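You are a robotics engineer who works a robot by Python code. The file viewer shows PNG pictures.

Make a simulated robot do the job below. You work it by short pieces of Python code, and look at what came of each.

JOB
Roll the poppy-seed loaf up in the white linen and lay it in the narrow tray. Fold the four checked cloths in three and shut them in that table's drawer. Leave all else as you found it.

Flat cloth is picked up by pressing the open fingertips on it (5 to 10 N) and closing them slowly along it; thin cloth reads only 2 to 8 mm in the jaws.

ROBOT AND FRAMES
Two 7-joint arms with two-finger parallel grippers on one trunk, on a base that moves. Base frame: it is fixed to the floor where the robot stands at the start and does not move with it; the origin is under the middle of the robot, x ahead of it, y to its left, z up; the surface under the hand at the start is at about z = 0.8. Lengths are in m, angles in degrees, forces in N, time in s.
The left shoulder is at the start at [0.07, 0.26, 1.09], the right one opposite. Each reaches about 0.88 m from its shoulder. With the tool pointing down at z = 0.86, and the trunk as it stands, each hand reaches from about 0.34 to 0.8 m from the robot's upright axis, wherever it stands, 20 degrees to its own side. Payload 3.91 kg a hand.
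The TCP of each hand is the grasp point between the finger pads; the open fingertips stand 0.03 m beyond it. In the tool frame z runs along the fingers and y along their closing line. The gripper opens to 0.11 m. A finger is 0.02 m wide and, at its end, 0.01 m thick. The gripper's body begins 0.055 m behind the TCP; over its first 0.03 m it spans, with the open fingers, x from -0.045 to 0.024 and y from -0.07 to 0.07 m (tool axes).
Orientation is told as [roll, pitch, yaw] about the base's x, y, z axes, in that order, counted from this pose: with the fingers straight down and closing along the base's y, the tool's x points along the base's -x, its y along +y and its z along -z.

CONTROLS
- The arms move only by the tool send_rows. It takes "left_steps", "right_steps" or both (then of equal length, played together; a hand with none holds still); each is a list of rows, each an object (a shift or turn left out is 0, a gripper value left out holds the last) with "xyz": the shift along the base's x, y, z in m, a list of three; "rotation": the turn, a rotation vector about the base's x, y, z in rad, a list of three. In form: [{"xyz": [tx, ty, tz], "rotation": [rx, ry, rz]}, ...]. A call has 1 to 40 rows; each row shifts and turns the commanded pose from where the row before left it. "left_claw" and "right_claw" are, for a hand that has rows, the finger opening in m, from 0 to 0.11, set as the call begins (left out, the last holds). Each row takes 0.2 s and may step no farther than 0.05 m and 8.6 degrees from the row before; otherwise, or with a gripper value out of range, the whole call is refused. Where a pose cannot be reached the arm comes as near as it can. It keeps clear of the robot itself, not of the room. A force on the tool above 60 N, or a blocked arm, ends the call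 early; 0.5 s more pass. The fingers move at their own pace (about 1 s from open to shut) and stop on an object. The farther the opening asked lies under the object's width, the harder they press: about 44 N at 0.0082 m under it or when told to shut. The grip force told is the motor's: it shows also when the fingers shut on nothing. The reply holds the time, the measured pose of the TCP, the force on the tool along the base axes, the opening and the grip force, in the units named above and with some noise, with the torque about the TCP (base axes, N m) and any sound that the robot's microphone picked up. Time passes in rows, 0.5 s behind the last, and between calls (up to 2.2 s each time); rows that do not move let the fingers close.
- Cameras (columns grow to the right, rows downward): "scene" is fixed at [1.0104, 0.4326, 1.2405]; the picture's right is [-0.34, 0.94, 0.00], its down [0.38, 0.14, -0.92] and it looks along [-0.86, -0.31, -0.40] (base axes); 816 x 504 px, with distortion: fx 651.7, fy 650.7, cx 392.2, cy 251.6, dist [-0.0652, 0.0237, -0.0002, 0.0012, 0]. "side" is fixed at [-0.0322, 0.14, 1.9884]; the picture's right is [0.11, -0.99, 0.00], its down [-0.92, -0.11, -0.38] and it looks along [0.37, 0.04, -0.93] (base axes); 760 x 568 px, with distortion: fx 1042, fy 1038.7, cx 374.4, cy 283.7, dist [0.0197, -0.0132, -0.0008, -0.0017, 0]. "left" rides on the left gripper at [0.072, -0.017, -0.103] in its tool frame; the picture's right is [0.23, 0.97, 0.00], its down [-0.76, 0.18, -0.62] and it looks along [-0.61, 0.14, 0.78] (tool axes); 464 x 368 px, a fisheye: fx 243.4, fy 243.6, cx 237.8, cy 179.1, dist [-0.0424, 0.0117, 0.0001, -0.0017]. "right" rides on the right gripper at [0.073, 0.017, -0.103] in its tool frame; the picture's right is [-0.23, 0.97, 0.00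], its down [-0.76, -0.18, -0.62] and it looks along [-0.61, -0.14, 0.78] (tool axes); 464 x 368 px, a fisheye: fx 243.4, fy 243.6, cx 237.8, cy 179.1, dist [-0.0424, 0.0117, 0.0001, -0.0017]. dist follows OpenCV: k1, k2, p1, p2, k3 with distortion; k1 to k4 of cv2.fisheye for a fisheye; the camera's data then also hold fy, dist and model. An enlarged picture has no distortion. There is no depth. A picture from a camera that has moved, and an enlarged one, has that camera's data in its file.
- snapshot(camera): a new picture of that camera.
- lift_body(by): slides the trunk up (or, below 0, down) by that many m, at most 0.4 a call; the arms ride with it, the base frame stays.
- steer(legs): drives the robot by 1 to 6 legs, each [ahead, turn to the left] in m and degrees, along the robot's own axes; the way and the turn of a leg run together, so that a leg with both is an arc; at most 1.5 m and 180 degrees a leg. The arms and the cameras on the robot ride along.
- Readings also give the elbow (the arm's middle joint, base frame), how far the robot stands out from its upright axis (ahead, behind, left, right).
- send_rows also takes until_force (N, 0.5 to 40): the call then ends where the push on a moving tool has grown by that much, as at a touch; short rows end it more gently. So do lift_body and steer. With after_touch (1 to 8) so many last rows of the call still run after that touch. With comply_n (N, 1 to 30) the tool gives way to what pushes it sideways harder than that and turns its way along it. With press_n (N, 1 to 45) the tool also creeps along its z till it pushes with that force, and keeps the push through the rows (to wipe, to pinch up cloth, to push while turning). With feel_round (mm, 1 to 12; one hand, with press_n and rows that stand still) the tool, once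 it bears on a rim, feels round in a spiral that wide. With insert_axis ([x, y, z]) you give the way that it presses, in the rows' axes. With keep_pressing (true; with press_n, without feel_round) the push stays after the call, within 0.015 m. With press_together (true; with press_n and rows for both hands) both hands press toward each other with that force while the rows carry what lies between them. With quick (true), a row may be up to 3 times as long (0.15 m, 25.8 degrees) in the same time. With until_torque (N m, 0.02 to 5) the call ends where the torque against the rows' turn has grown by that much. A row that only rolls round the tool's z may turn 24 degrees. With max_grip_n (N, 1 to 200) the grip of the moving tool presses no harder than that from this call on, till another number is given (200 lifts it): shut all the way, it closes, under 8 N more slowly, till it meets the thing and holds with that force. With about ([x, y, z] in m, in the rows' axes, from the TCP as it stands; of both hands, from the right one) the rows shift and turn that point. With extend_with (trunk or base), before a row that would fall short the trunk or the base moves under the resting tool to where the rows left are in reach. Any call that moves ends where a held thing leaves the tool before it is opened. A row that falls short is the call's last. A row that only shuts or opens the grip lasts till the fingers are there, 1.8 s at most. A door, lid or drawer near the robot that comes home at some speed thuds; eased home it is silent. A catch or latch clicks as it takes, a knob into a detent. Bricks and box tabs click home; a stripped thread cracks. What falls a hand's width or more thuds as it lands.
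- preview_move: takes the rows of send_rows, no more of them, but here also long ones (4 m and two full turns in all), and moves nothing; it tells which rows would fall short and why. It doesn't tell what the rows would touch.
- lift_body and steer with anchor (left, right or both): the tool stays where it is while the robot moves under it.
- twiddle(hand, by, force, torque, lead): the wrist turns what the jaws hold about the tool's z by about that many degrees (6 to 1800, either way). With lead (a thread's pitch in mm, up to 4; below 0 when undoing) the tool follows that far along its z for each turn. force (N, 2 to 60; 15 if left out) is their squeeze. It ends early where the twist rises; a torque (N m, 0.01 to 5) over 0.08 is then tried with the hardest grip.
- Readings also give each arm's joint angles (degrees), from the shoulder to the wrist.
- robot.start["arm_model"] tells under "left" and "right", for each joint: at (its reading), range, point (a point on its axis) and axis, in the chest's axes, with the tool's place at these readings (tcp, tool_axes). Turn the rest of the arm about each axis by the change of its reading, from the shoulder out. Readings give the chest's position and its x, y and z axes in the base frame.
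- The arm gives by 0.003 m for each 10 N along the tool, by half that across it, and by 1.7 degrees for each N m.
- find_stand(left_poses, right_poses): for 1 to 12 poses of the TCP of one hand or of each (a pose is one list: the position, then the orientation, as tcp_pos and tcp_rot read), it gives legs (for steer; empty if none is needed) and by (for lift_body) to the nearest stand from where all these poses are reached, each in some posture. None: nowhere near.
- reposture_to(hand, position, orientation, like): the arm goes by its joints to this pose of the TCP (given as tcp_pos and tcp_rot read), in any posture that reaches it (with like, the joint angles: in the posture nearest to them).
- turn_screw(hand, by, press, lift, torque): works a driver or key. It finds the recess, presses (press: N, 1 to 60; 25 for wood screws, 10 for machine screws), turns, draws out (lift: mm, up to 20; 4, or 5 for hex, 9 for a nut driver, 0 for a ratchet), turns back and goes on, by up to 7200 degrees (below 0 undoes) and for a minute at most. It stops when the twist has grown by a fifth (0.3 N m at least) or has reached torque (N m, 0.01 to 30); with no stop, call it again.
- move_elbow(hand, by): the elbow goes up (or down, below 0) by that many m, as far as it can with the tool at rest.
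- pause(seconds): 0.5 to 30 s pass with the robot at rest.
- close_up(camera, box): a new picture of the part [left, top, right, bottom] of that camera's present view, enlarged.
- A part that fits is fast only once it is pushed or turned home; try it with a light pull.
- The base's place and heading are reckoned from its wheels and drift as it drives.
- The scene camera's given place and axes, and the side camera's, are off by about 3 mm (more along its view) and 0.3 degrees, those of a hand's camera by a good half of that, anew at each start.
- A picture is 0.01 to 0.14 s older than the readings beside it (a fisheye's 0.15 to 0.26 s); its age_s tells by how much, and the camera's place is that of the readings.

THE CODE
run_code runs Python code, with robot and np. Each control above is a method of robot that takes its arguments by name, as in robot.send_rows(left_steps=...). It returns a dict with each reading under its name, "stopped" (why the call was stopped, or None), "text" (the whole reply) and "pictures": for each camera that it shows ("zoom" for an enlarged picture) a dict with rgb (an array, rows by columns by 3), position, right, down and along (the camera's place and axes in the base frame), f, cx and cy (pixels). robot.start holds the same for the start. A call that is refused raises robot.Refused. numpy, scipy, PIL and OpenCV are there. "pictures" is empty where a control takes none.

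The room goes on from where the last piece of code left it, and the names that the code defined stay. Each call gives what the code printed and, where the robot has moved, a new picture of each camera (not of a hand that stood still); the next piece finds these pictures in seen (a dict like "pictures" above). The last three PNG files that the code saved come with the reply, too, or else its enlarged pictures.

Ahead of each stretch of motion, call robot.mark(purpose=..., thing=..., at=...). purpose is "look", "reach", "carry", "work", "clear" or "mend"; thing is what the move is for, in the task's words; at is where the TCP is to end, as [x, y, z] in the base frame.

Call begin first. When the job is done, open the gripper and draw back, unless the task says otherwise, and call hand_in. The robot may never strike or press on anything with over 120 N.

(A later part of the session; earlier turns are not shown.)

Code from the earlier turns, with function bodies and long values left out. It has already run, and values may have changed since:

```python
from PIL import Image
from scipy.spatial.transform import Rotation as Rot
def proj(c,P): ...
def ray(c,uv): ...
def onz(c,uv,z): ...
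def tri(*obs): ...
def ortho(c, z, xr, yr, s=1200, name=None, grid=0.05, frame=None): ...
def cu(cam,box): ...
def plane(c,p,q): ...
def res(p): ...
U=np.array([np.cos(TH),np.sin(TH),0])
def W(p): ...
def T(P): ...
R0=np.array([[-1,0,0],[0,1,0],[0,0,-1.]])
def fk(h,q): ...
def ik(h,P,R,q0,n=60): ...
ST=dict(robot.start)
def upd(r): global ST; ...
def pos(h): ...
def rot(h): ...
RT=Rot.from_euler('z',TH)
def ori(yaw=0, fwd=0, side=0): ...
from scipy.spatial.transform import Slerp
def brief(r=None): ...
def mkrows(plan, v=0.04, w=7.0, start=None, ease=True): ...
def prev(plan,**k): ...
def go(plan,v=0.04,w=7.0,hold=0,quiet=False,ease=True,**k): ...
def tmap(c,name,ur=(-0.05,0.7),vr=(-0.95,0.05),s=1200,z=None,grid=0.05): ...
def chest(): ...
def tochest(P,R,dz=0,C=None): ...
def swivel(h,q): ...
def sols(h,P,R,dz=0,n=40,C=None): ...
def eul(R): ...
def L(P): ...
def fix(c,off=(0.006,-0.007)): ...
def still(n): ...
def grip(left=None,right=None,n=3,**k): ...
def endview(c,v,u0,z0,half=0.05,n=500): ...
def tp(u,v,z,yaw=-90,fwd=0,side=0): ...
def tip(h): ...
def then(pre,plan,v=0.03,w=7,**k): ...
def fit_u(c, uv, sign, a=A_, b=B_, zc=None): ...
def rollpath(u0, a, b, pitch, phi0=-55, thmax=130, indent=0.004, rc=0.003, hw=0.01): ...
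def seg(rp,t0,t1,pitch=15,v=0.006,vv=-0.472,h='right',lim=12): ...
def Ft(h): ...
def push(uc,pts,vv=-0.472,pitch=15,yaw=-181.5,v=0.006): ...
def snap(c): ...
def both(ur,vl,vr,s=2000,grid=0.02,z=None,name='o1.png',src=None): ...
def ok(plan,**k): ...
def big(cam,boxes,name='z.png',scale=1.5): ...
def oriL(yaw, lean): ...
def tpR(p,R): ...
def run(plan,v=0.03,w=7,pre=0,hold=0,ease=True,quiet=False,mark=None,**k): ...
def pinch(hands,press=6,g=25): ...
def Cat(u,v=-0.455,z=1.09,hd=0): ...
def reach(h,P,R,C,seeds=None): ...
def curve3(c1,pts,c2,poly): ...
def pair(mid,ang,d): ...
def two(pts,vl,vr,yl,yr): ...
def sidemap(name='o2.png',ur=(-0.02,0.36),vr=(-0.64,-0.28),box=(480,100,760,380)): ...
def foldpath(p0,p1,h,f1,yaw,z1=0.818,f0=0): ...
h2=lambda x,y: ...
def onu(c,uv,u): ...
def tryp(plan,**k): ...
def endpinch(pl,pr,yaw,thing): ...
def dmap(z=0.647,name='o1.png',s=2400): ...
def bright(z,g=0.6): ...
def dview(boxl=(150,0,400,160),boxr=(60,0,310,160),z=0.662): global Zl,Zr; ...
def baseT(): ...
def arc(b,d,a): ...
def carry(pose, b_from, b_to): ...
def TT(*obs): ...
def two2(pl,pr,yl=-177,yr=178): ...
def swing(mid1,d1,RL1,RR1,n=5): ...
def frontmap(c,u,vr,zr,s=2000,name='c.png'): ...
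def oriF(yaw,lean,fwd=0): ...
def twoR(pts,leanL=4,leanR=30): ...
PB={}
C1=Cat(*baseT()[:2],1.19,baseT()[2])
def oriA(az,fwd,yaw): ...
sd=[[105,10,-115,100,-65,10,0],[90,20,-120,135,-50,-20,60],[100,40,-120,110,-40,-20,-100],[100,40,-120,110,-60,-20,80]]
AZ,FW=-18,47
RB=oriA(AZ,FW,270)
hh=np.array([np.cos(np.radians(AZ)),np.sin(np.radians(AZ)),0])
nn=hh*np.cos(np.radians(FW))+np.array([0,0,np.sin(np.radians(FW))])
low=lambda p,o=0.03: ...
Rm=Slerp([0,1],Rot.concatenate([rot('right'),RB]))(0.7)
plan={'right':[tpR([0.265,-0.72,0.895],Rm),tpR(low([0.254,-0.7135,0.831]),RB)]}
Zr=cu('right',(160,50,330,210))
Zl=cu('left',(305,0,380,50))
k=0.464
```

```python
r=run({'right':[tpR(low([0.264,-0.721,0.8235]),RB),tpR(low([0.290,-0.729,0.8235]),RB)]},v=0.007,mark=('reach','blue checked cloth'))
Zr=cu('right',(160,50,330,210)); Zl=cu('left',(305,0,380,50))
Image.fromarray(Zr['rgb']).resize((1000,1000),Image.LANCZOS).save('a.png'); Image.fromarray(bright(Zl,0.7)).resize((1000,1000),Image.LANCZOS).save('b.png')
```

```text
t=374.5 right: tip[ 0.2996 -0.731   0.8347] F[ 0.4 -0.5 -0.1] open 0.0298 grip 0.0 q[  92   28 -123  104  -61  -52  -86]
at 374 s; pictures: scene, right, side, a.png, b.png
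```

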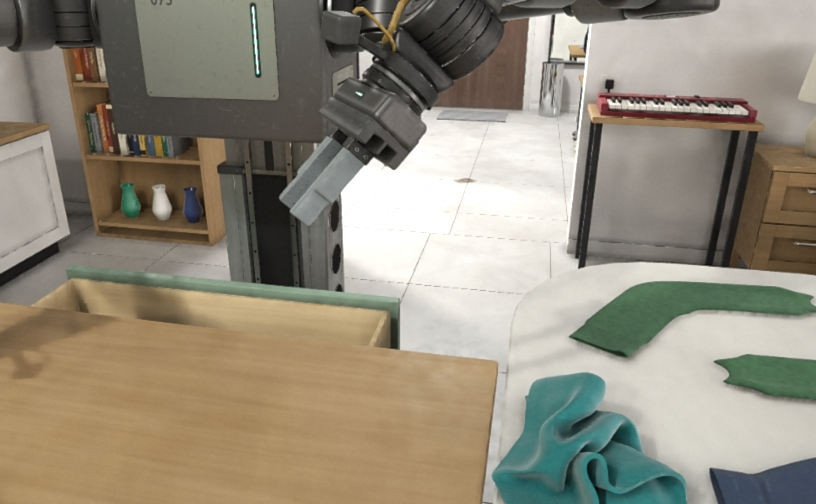

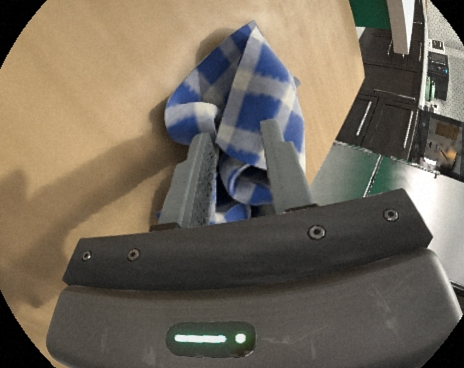

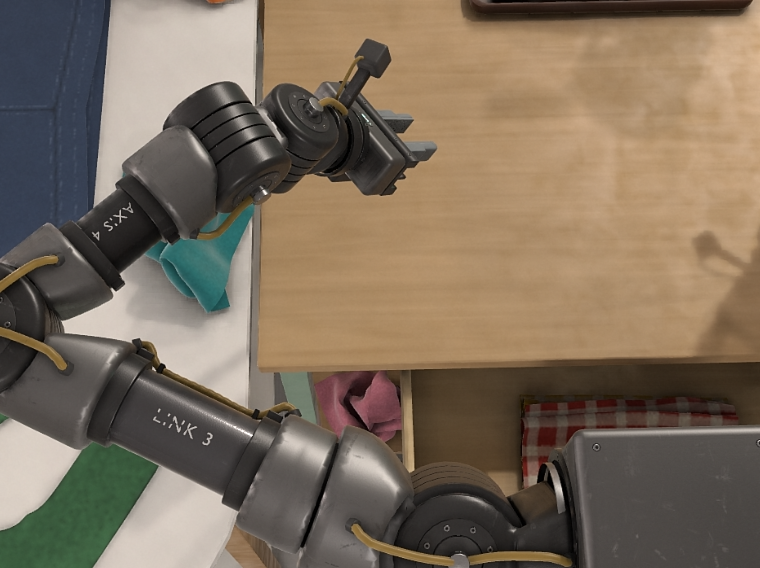

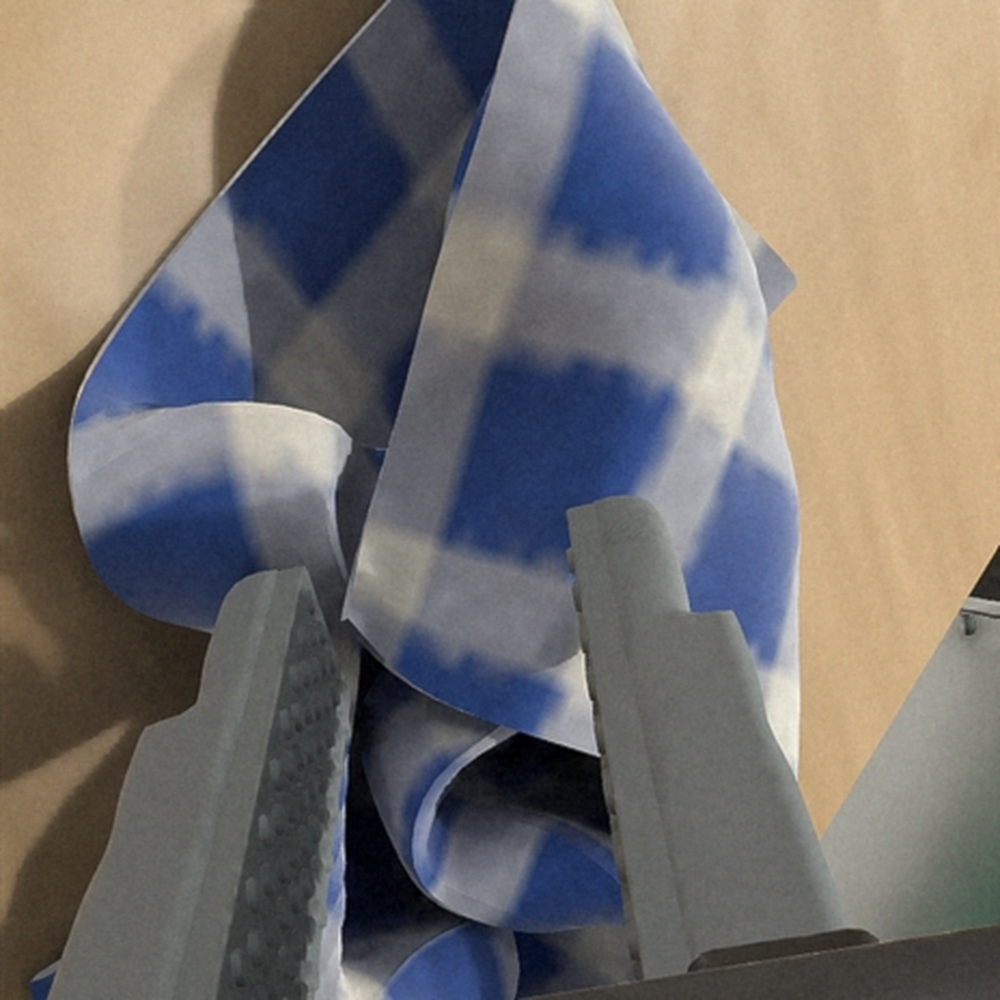

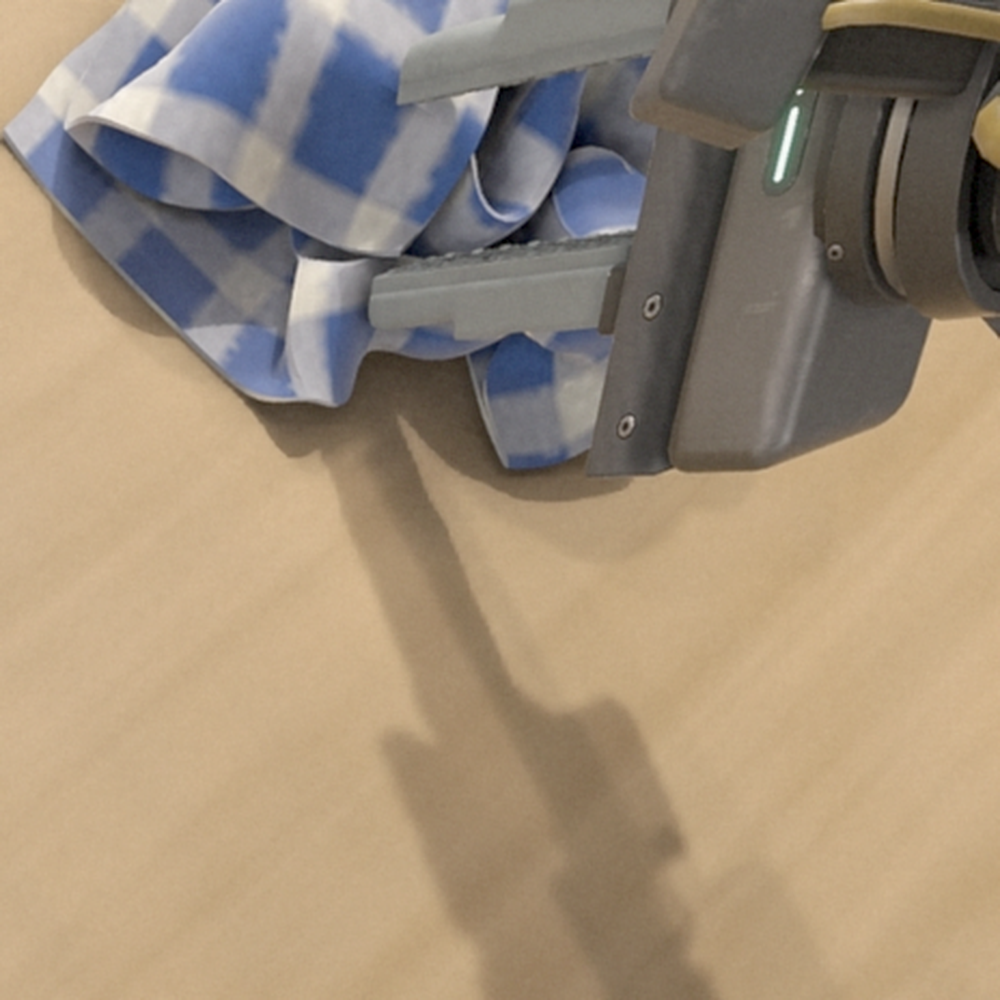

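```python
k=0.464
def intool(h,p):
    M=rot(h).as_matrix()@R0; return (M.T@(W(p)-(pos(h)+0.03*M[:,2]))).round(4)
for n,(a,b) in {'corner':((345,620),(405,255)),'x near':((400,570),(380,228)),'x short':((470,285),(258,170)),'x centre':((720,380),(325,15)),'hump x':((290,440),(315,272)),'loop':((430,880),(500,220))}.items():
    p,e=TT((Zr,(a[0]*k,a[1]*k)),(Zl,(b[0]*k,b[1]*k))); print(n,p,e,intool('right',p))
```

```text
corner [ 0.2885 -0.7258  0.8258] [0.0009, 0.0009] [ 0.0014 -0.0149 -0.0028]
x near [ 0.299  -0.7285  0.8245] [0.0014, 0.0014] [ 0.0021 -0.0084  0.006 ]
x short [ 0.3298 -0.7094  0.8253] [0.0006, 0.0006] [0.0298 0.0079 0.0227]
x centre [ 0.3409 -0.7316  0.8454] [0.0029, 0.0029] [0.0123 0.0346 0.0216]
hump x [ 0.3014 -0.7083  0.8194] [0.0006, 0.0006] [ 0.022  -0.015   0.0066]
loop [ 0.2841 -0.7964  0.8023] [0.0013, 0.0013] [-0.0672 -0.0196  0.0259]
at 374 s; pictures: none, as the robot has not moved
```

```python
FW=56; RB=oriA(AZ,FW,270); nn=hh*np.cos(np.radians(FW))+np.array([0,0,np.sin(np.radians(FW))])
r=run({'right':[tpR(low([0.2895,-0.728,0.8215]),oriA(AZ,53,270)),tpR(low([0.303,-0.7315,0.8135]),RB)]},v=0.005,w=3,mark=('reach','blue checked cloth'),until_force=4)
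Zr=cu('right',(160,50,330,210)); Zl=cu('left',(305,0,380,50))
Image.fromarray(Zr['rgb']).resize((1000,1000),Image.LANCZOS).save('a.png'); Image.fromarray(bright(Zl,0.7)).resize((1000,1000),Image.LANCZOS).save('b.png')
```

```text
t=376.5 right: tip[ 0.3107 -0.7347  0.8262] F[ 0.2 -0.4  0.7] open 0.0298 grip 0.0 q[  88   27 -124  102  -58  -65  -88]
at 376 s; pictures: scene, right, side, a.png, b.png
```

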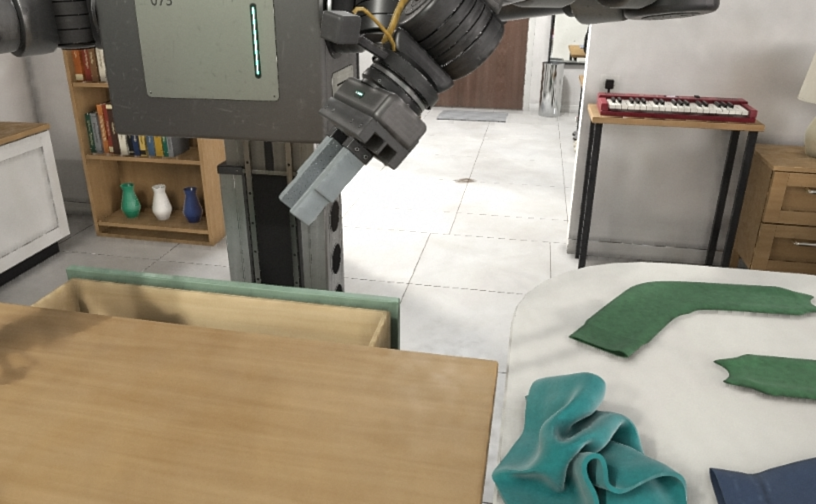

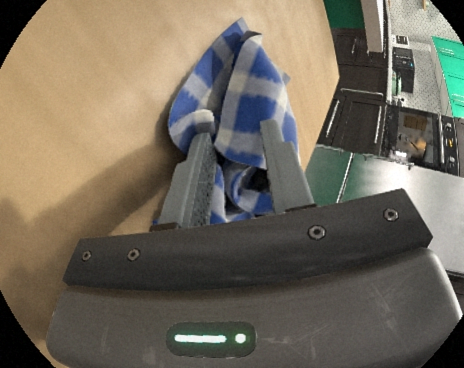

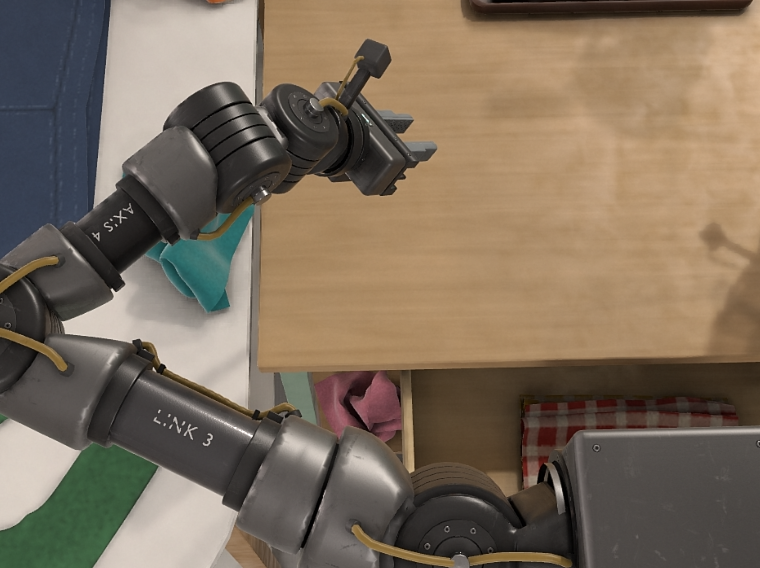

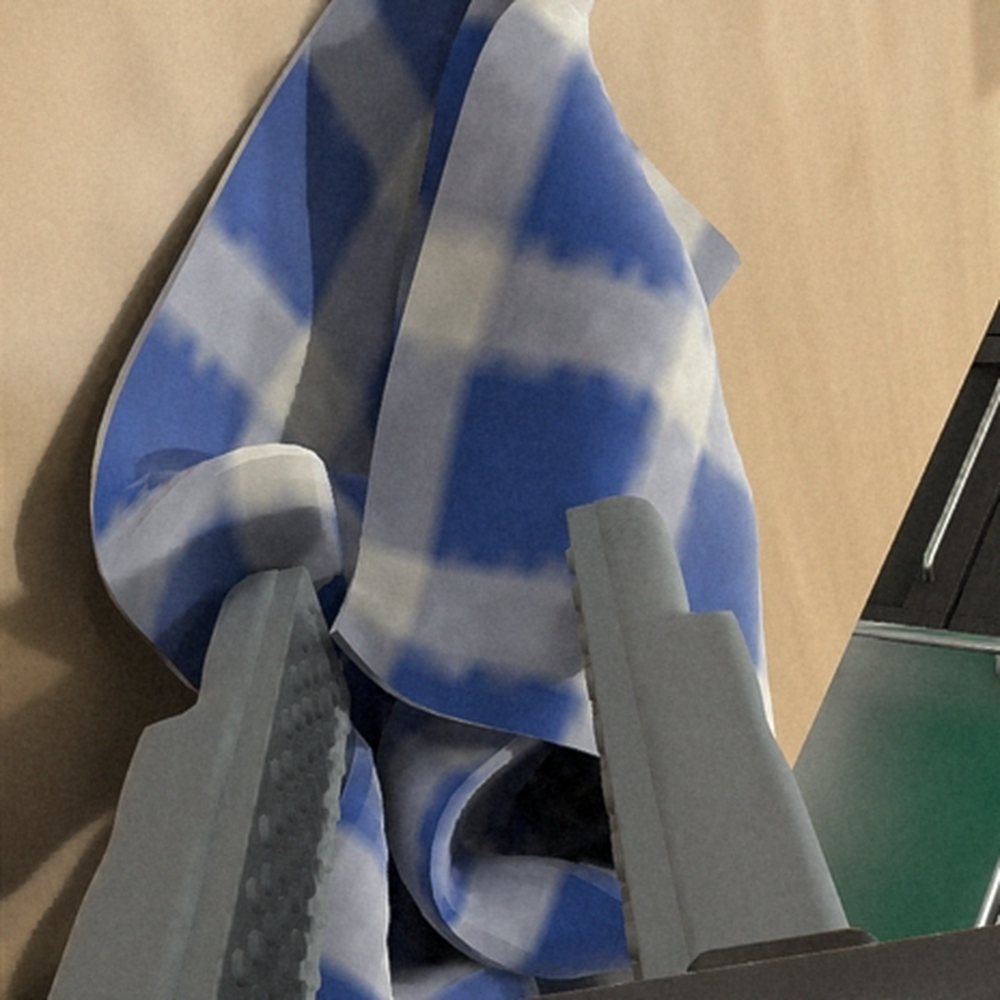

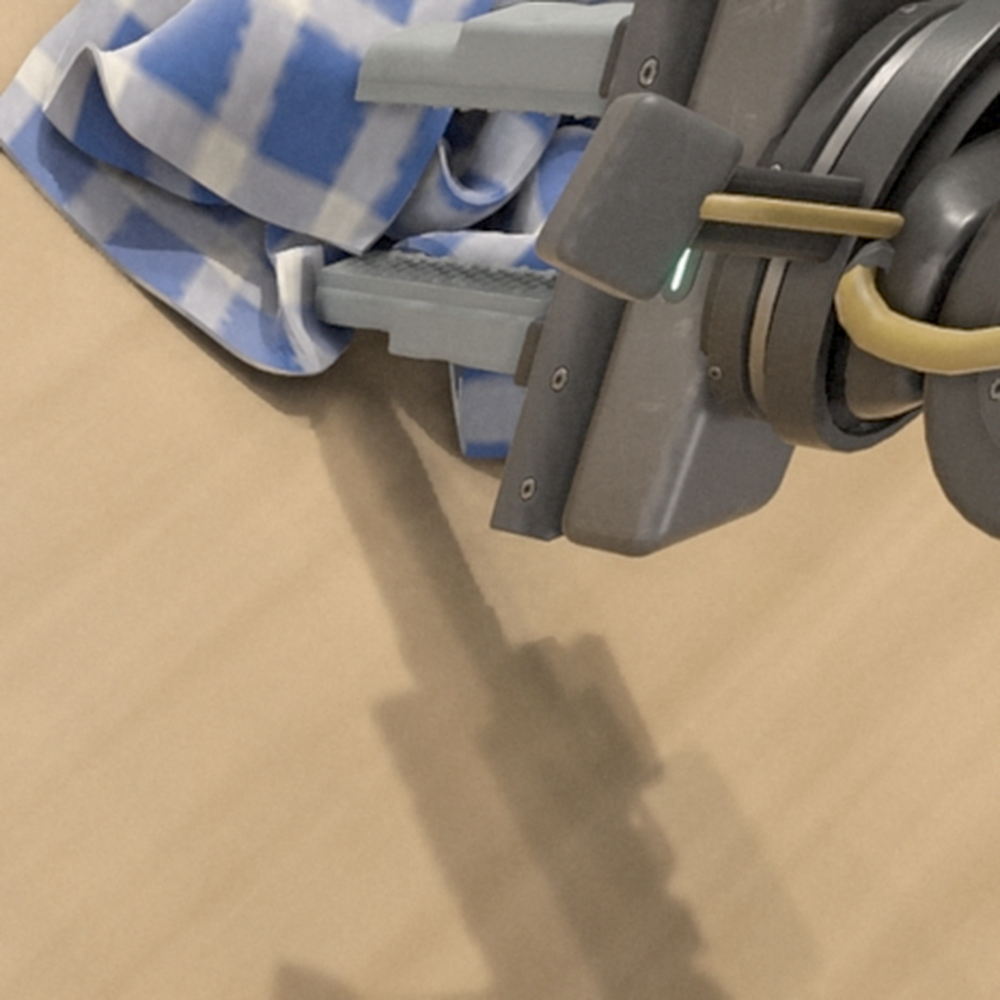

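```python
k=0.464
for n,(a,b) in {'corner':((332,632),(362,252)),'x near':((390,595),(340,215)),'x short':((450,305),(225,160)),'x centre':((690,380),(280,10)),'edge long':((410,700),(410,195)),'hump x':((280,480),(315,275))}.items():
    p,e=TT((Zr,(a[0]*k,a[1]*k)),(Zl,(b[0]*k,b[1]*k))); print(n,p,e,intool('right',p))
M=rot('right').as_matrix()@R0; t0=pos('right')+0.03*M[:,2]
for x in (-0.01,0,0.01):
    print(x,[(proj(Zr,t0+M@np.array([x,-0.015,z]))/k).round(0).tolist() for z in (0,-0.005,-0.01,-0.02)])
```

```text
corner [ 0.2986 -0.7283  0.8177] [0.0003, 0.0003] [ 0.0024 -0.0146 -0.0065]
x near [ 0.3112 -0.7367  0.8144] [0.0001, 0.0001] [-0.0017 -0.0092  0.0074]
x short [ 0.3407 -0.7149  0.818 ] [0.0001, 0.0001] [0.0281 0.0058 0.0232]
x centre [ 0.3528 -0.7362  0.8375] [0.0028, 0.0028] [0.0114 0.032  0.0273]
edge long [ 0.2977 -0.7386  0.826 ] [0.0011, 0.0011] [-0.0077 -0.0064 -0.0092]
hump x [ 0.301  -0.7055  0.8218] [0.0003, 0.0003] [ 0.0249 -0.0137 -0.0127]
-0.01 [[362.0, 686.0], [360.0, 708.0], [357.0, 730.0], [352.0, 779.0]]
0 [[340.0, 622.0], [338.0, 642.0], [334.0, 664.0], [328.0, 711.0]]
0.01 [[317.0, 552.0], [313.0, 572.0], [310.0, 592.0], [301.0, 637.0]]
at 376 s; pictures: none, as the robot has not moved
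```

```python
robot.mark(purpose='work',thing='blue checked cloth',at=L(pos('right')))
r=upd(robot.send_rows(right_steps=still(2),right_claw=0.0,max_grip_n=40)); print(ST['right_opening'],ST['right_grasp_force'])
Z0=cu('right',(160,50,330,210))
p=tip('right')
r=run({'right':[tpR(p+[-0.005,0.003,0.03],RB),tpR(p+[-0.01,0.015,0.09],oriA(-12,52,270))]},v=0.02,mark=('carry','blue checked cloth'))
Zr=cu('right',(160,50,330,210)); Zl=cu('left',(300,0,390,50))
Image.fromarray(np.hstack([Z0['rgb'],Zr['rgb']])).resize((1600,800),Image.LANCZOS).save('a.png'); Image.fromarray(bright(Zl,0.7)).resize((800,800),Image.LANCZOS).save('b.png')
```

```text
0.0029 16.6
 t=383.4 right: tip[ 0.3011 -0.7198  0.9162] F[ 0.6 -0.2 -0.4] open 0.0029 grip 16.8 q[  98   32 -115  114  -70  -54  -88]
at 384 s; pictures: scene, right, side, a.png, b.png
```

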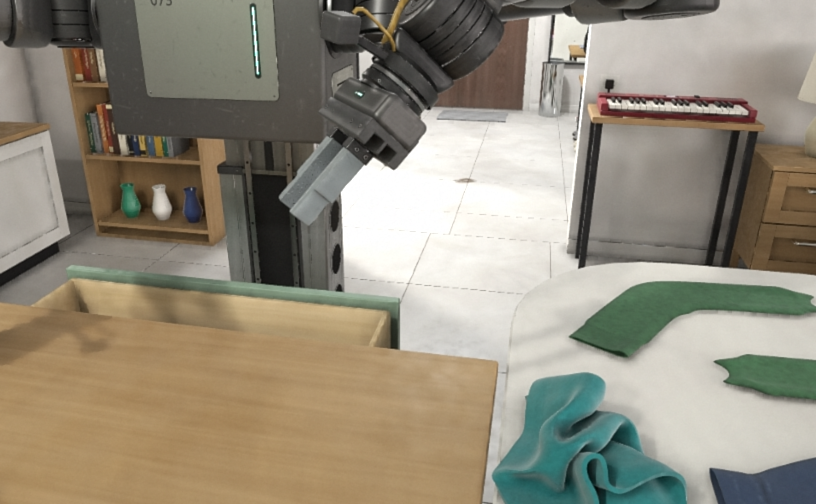

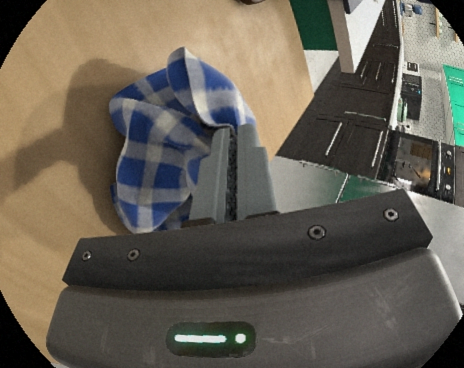

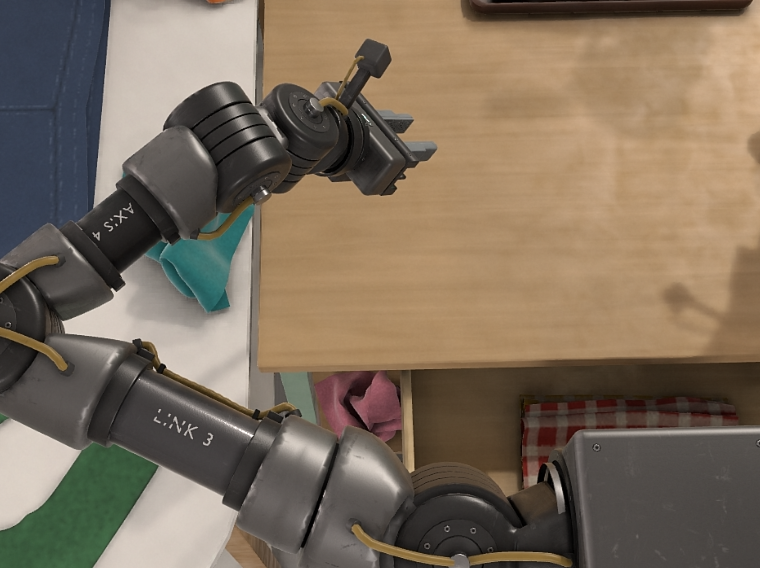

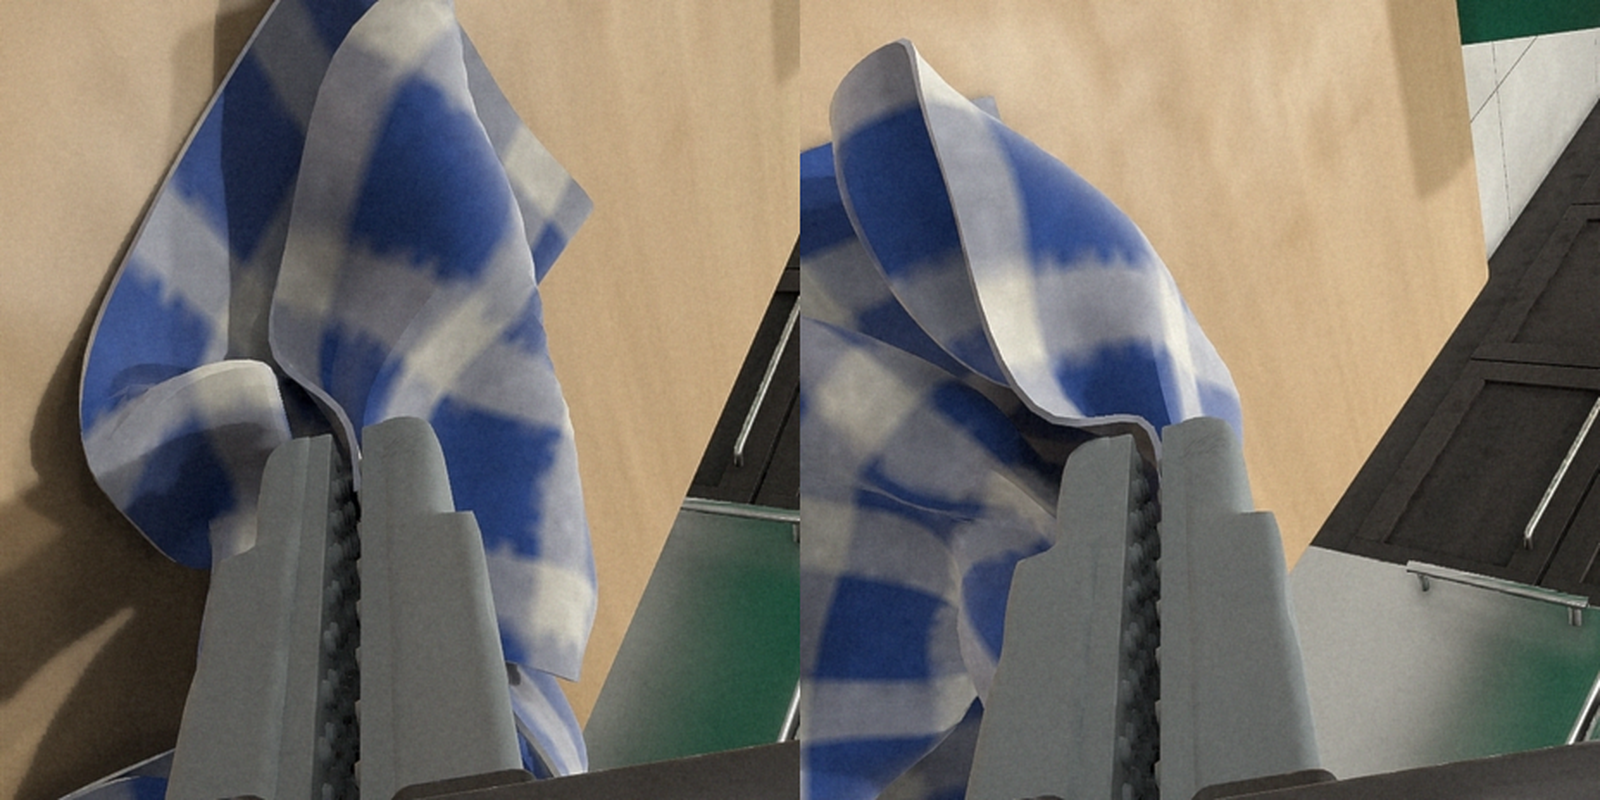

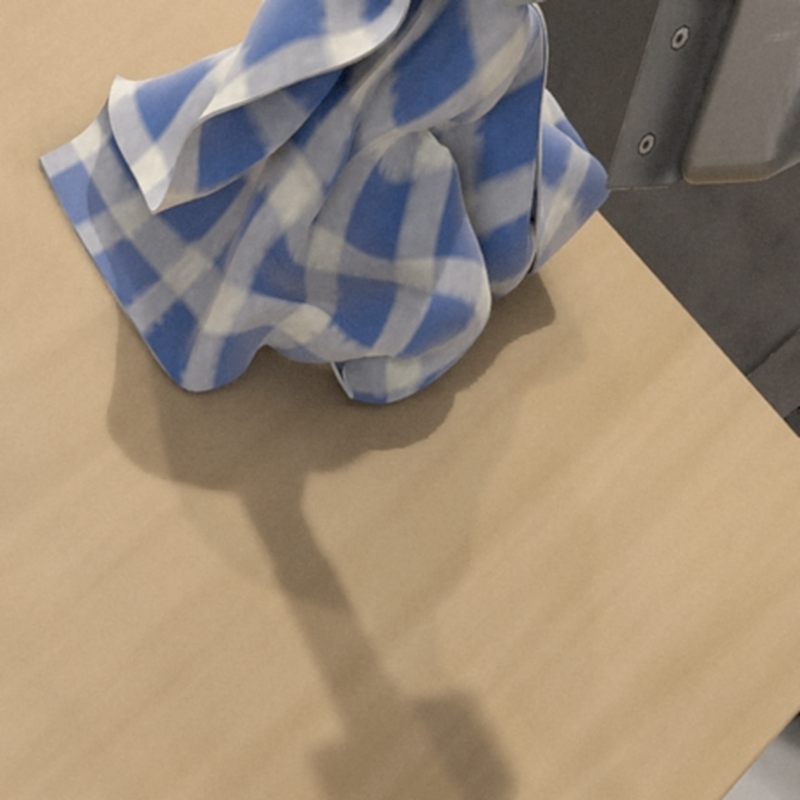

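```python
RH=oriL(255,48); sl=Slerp([0,1],Rot.concatenate([rot('right'),RH]))
plan={'right':[tpR([0.285,-0.68,1.06],sl(0.35)),tpR([0.25,-0.57,1.20],sl(0.72)),tpR([0.225,-0.47,1.268],RH)]}
r=run(plan,v=0.03,hold=2,mark=('carry','blue checked cloth'))
Zb=cu('side',(540,0,760,330)); Image.fromarray(Zb['rgb']).resize((1140,852),Image.LANCZOS).save('b.png')
Zl=cu('left',(200,0,460,200)); Image.fromarray(bright(Zl,0.7)).resize((900,900),Image.LANCZOS).save('c.png')
```

```text
t=388.2 right: tip[ 0.2249 -0.4694  1.2677] F[ 0.3  0.9 -0.2] open 0.0026 grip 15.7 q[118  28 -80  92 -60  27 -79]
at 389 s; pictures: scene, right, side, b.png, c.png
```

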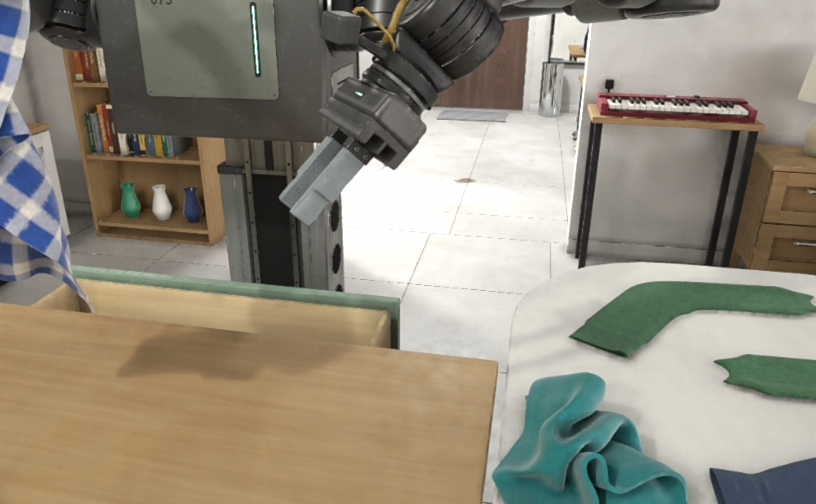

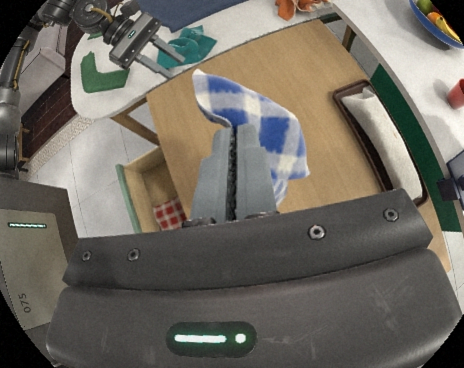

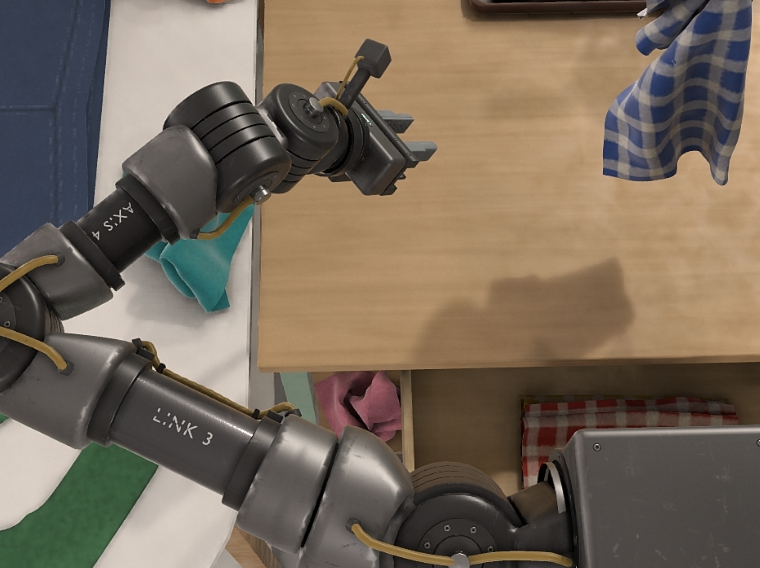

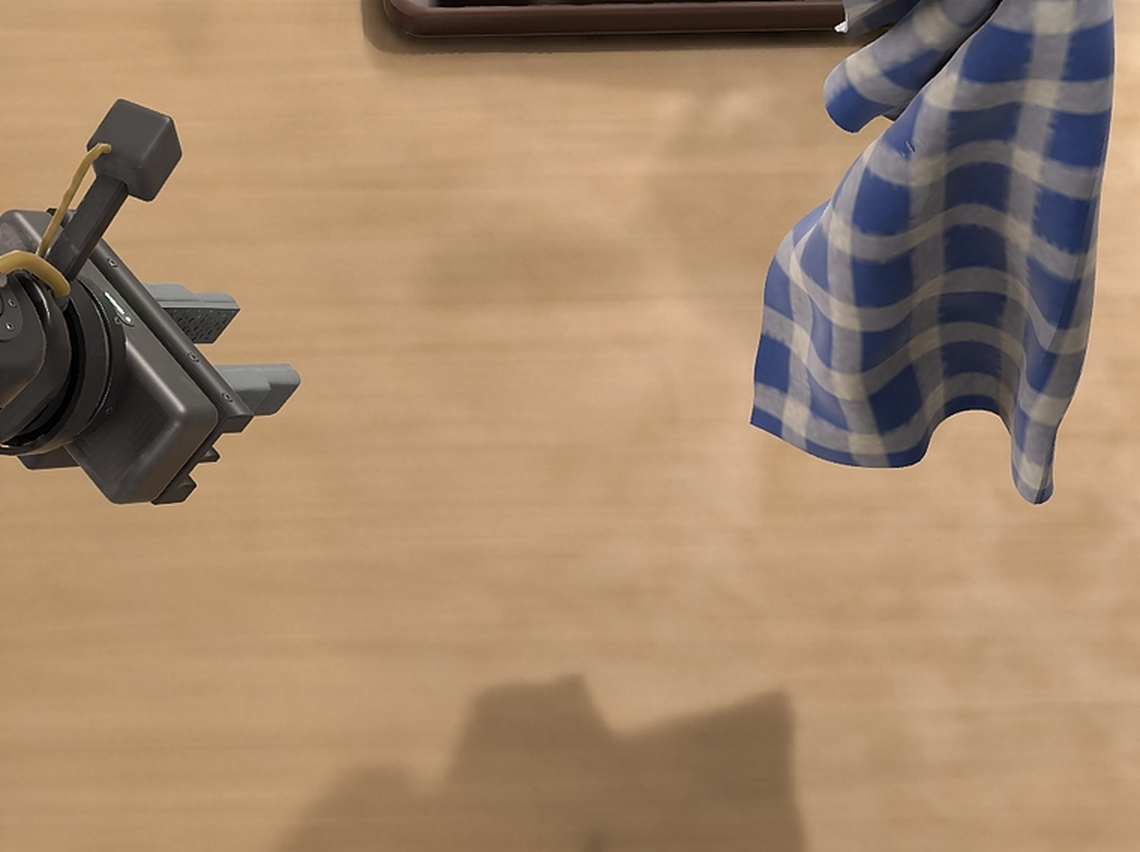

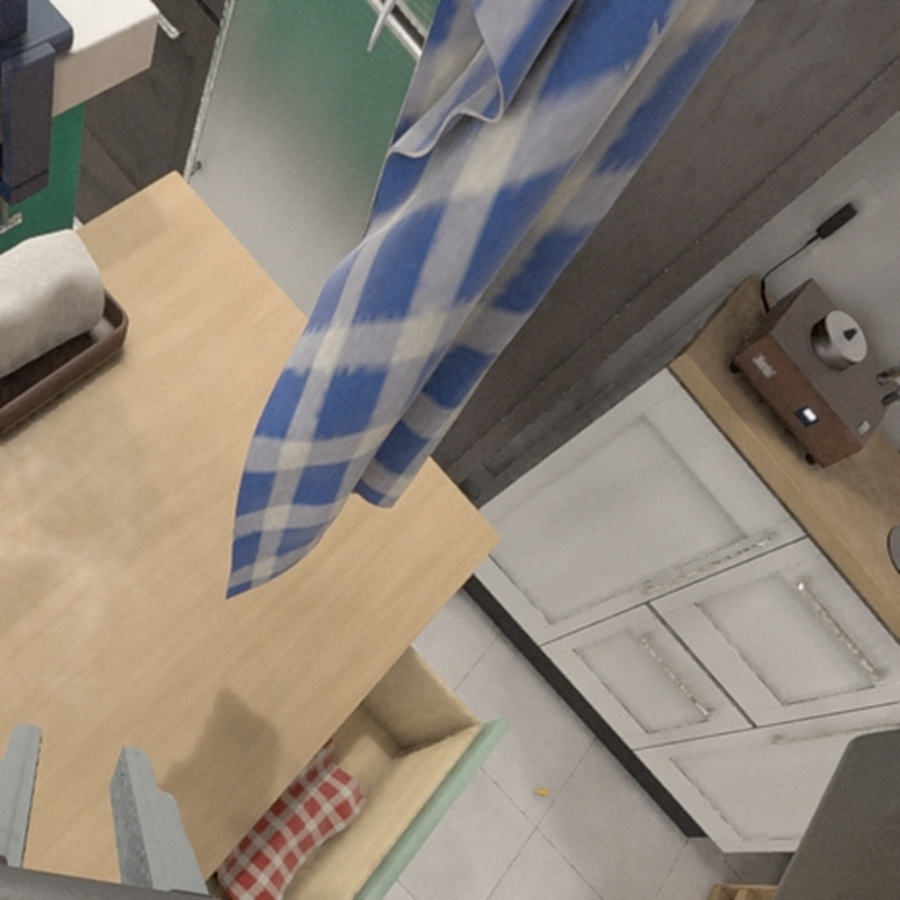

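```python
robot.mark(purpose='carry',thing='blue checked cloth',at=L(pos('right')-0.193*U))
upd(robot.steer(legs=[[-0.193,0]])); brief()
Za=cu('scene',(0,0,260,340)); Zb=cu('side',(540,80,760,380))
Image.fromarray(Za['rgb']).resize((1632,1008),Image.LANCZOS).save('a.png'); Image.fromarray(bright(Zb,0.8)).resize((1140,852),Image.LANCZOS).save('b.png')
Zr=cu('right',(150,40,340,230)); Image.fromarray(bright(Zr,0.9)).resize((900,900),Image.LANCZOS).save('c.png')
```

```text
t=391.0 stopped=None
 left: T[-0.0375 -0.1746  1.0616] rot[-0.2, 45.0, 132.8] F[-2.3, -1.2, 0.7] open 0.0299 grip 0.0 q[113.2, 69.4, -106.2, 126.5, -44.5, 6.1, -82.4] elb[-0.306  0.152  1.245]
 right: T[ 0.0215 -0.4926  1.289 ] rot[0.0, 48.0, -97.0] F[0.1, 0.8, 0.3] open 0.0026 grip 15.3 q[118.3, 28.1, -79.8, 91.5, -59.8, 27.2, -79.3] elb[-0.157 -0.863  1.359]
 base T[-0.5269 -0.4504] hd 0.0 chest z 1.1891
at 392 s; pictures: scene, right, left, side, a.png, b.png, c.png
```

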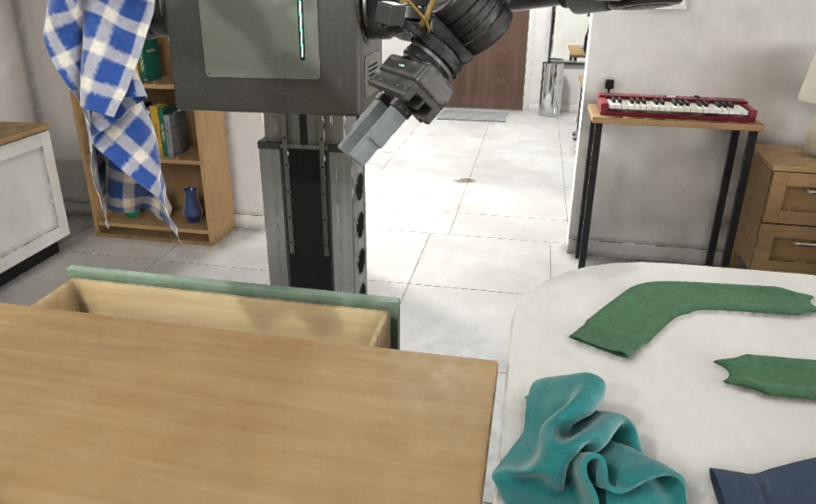

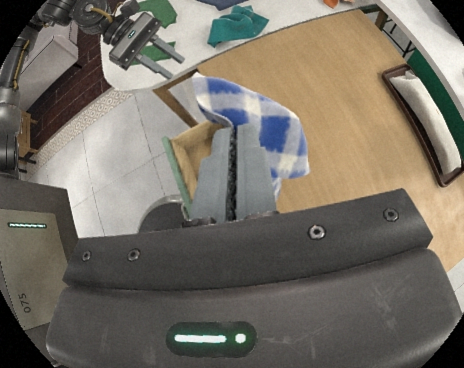

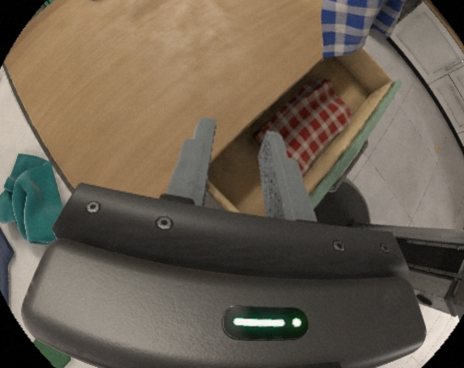

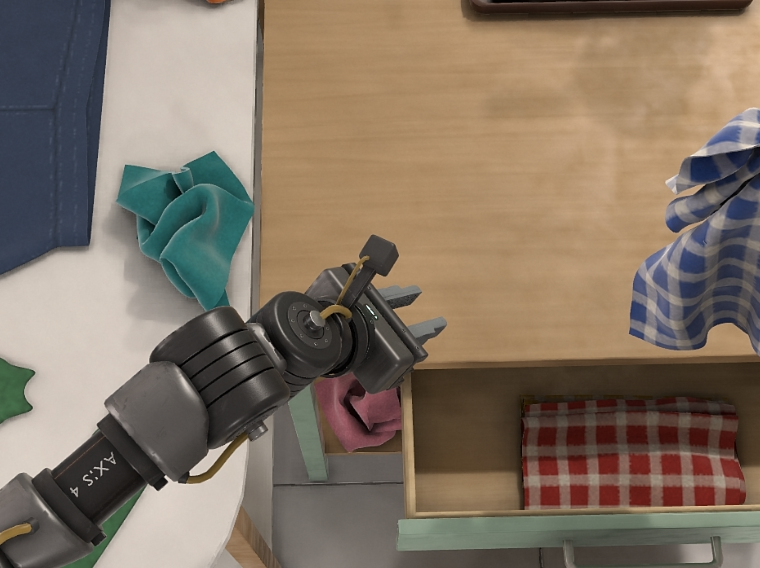

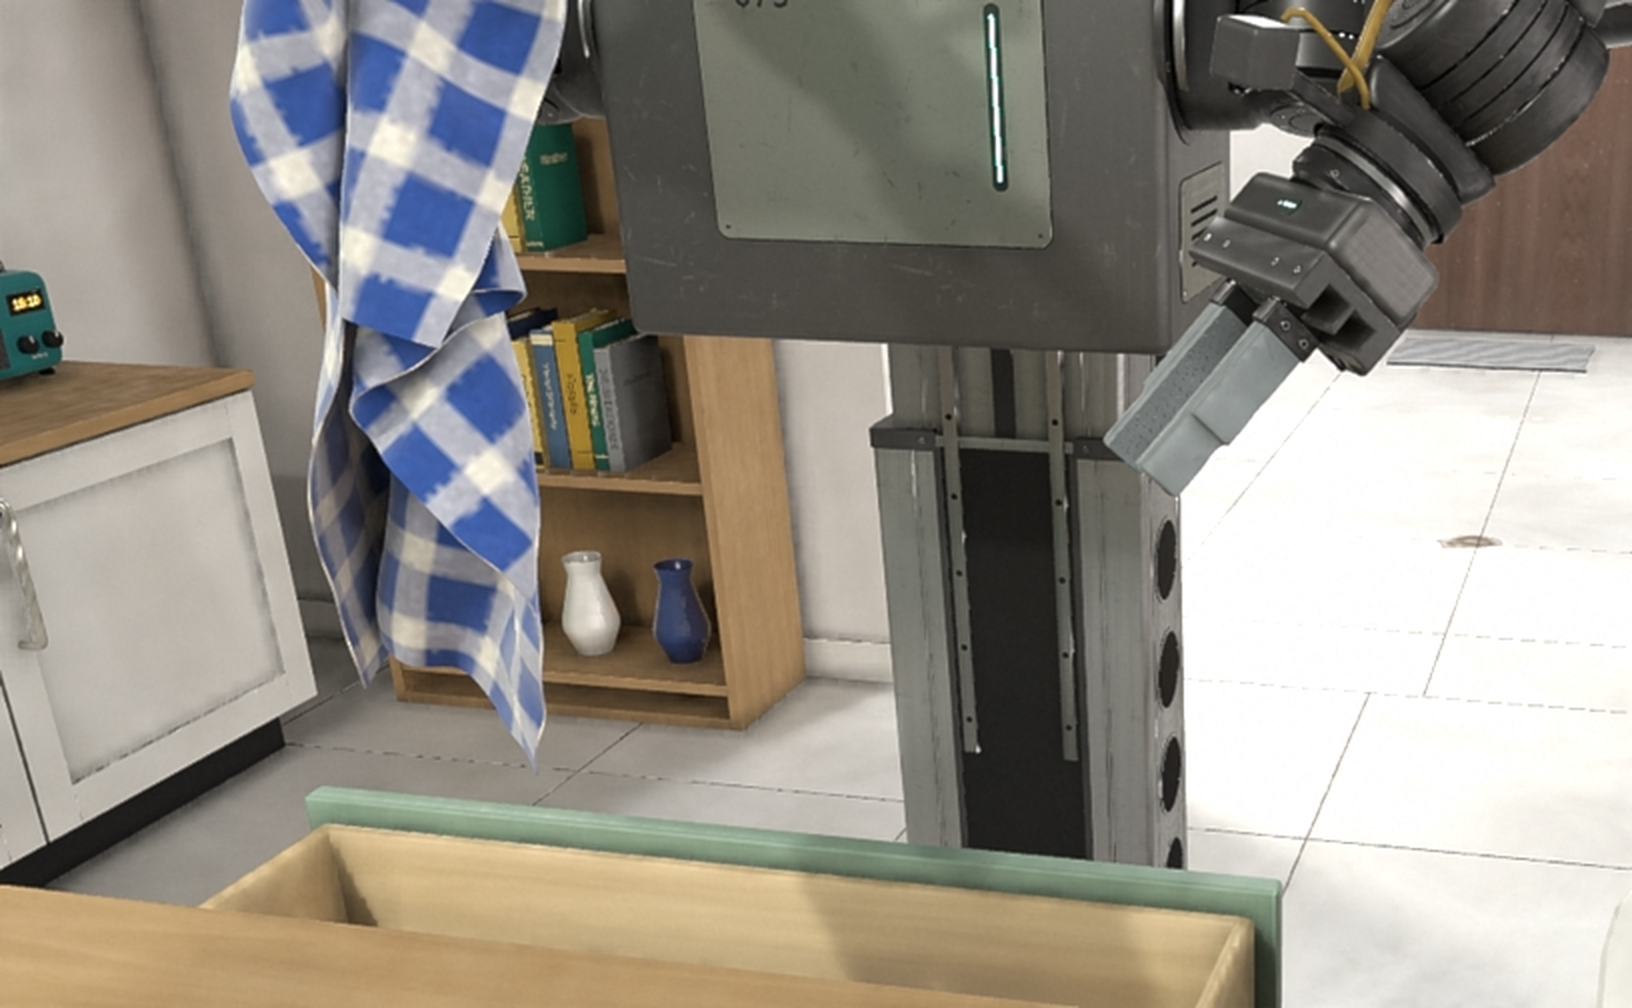

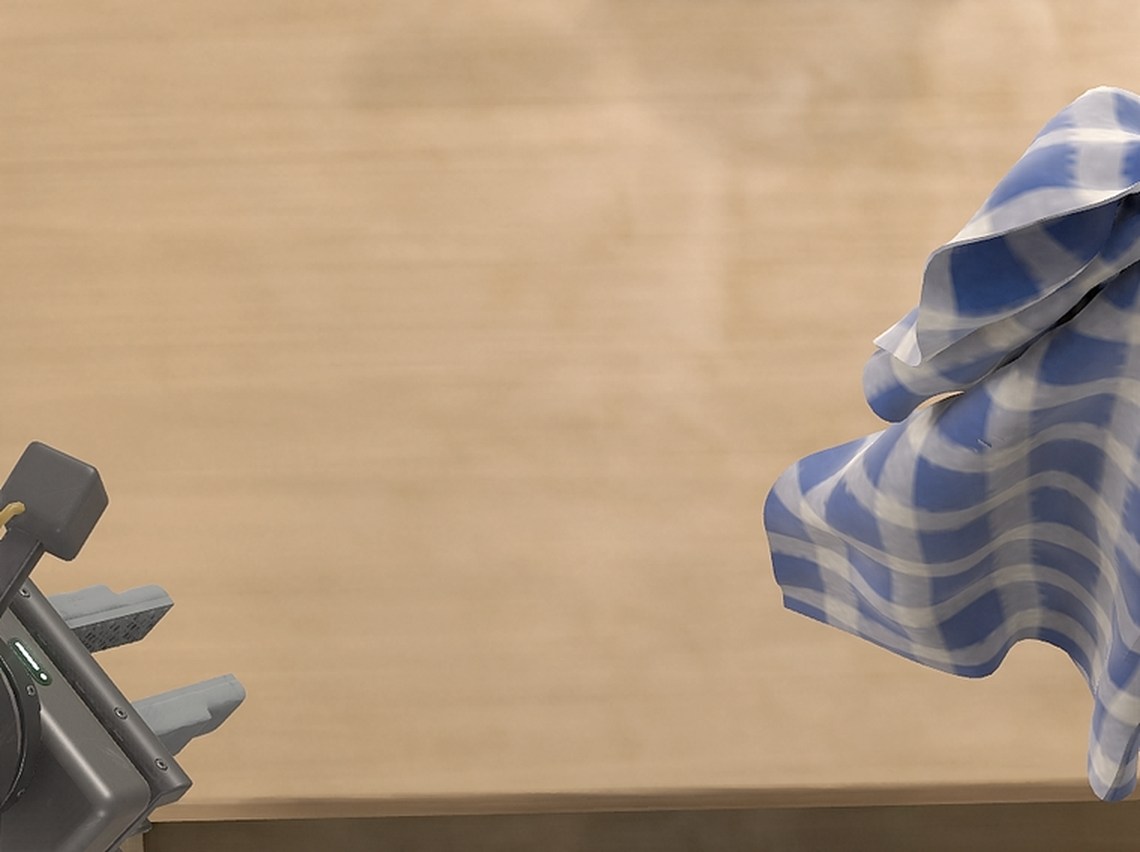

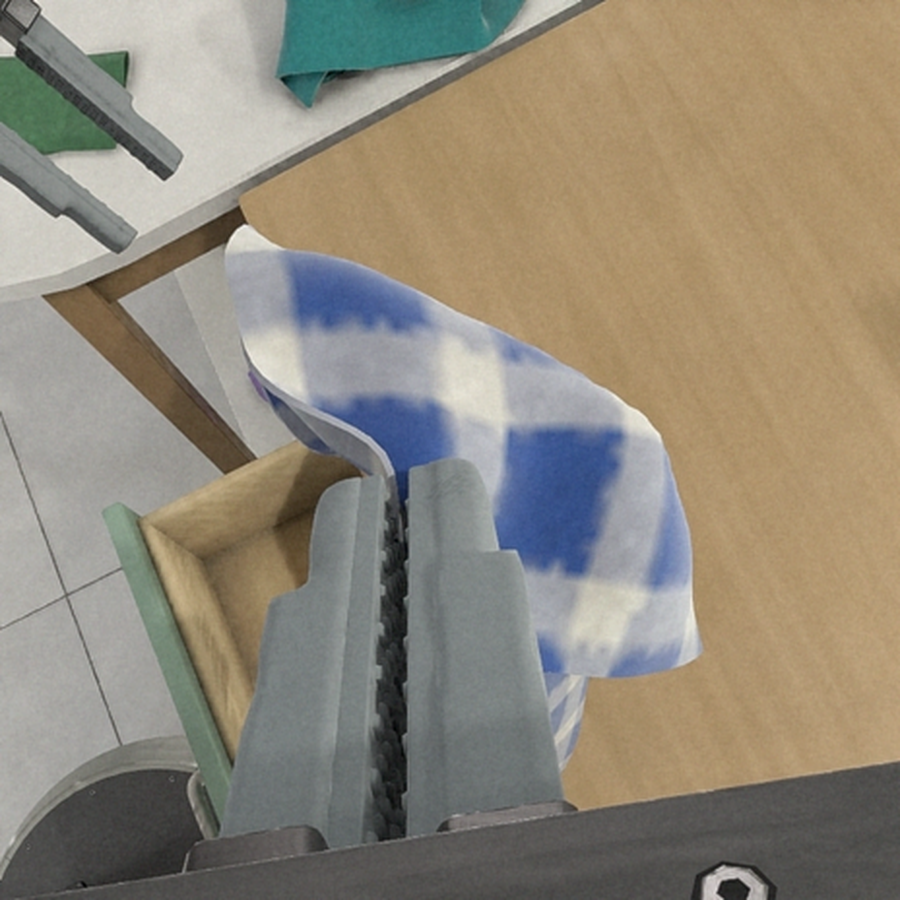

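```python
Za=cu('scene',(70,50,170,160)); Zb=cu('side',(645,135,745,245))
Image.fromarray(Za['rgb']).resize((1632,1008),Image.LANCZOS).save('a.png'); Image.fromarray(bright(Zb,0.8)).resize((1520,1136),Image.LANCZOS).save('b.png')
```

```text
at 395 s; pictures: a.png, b.png
```

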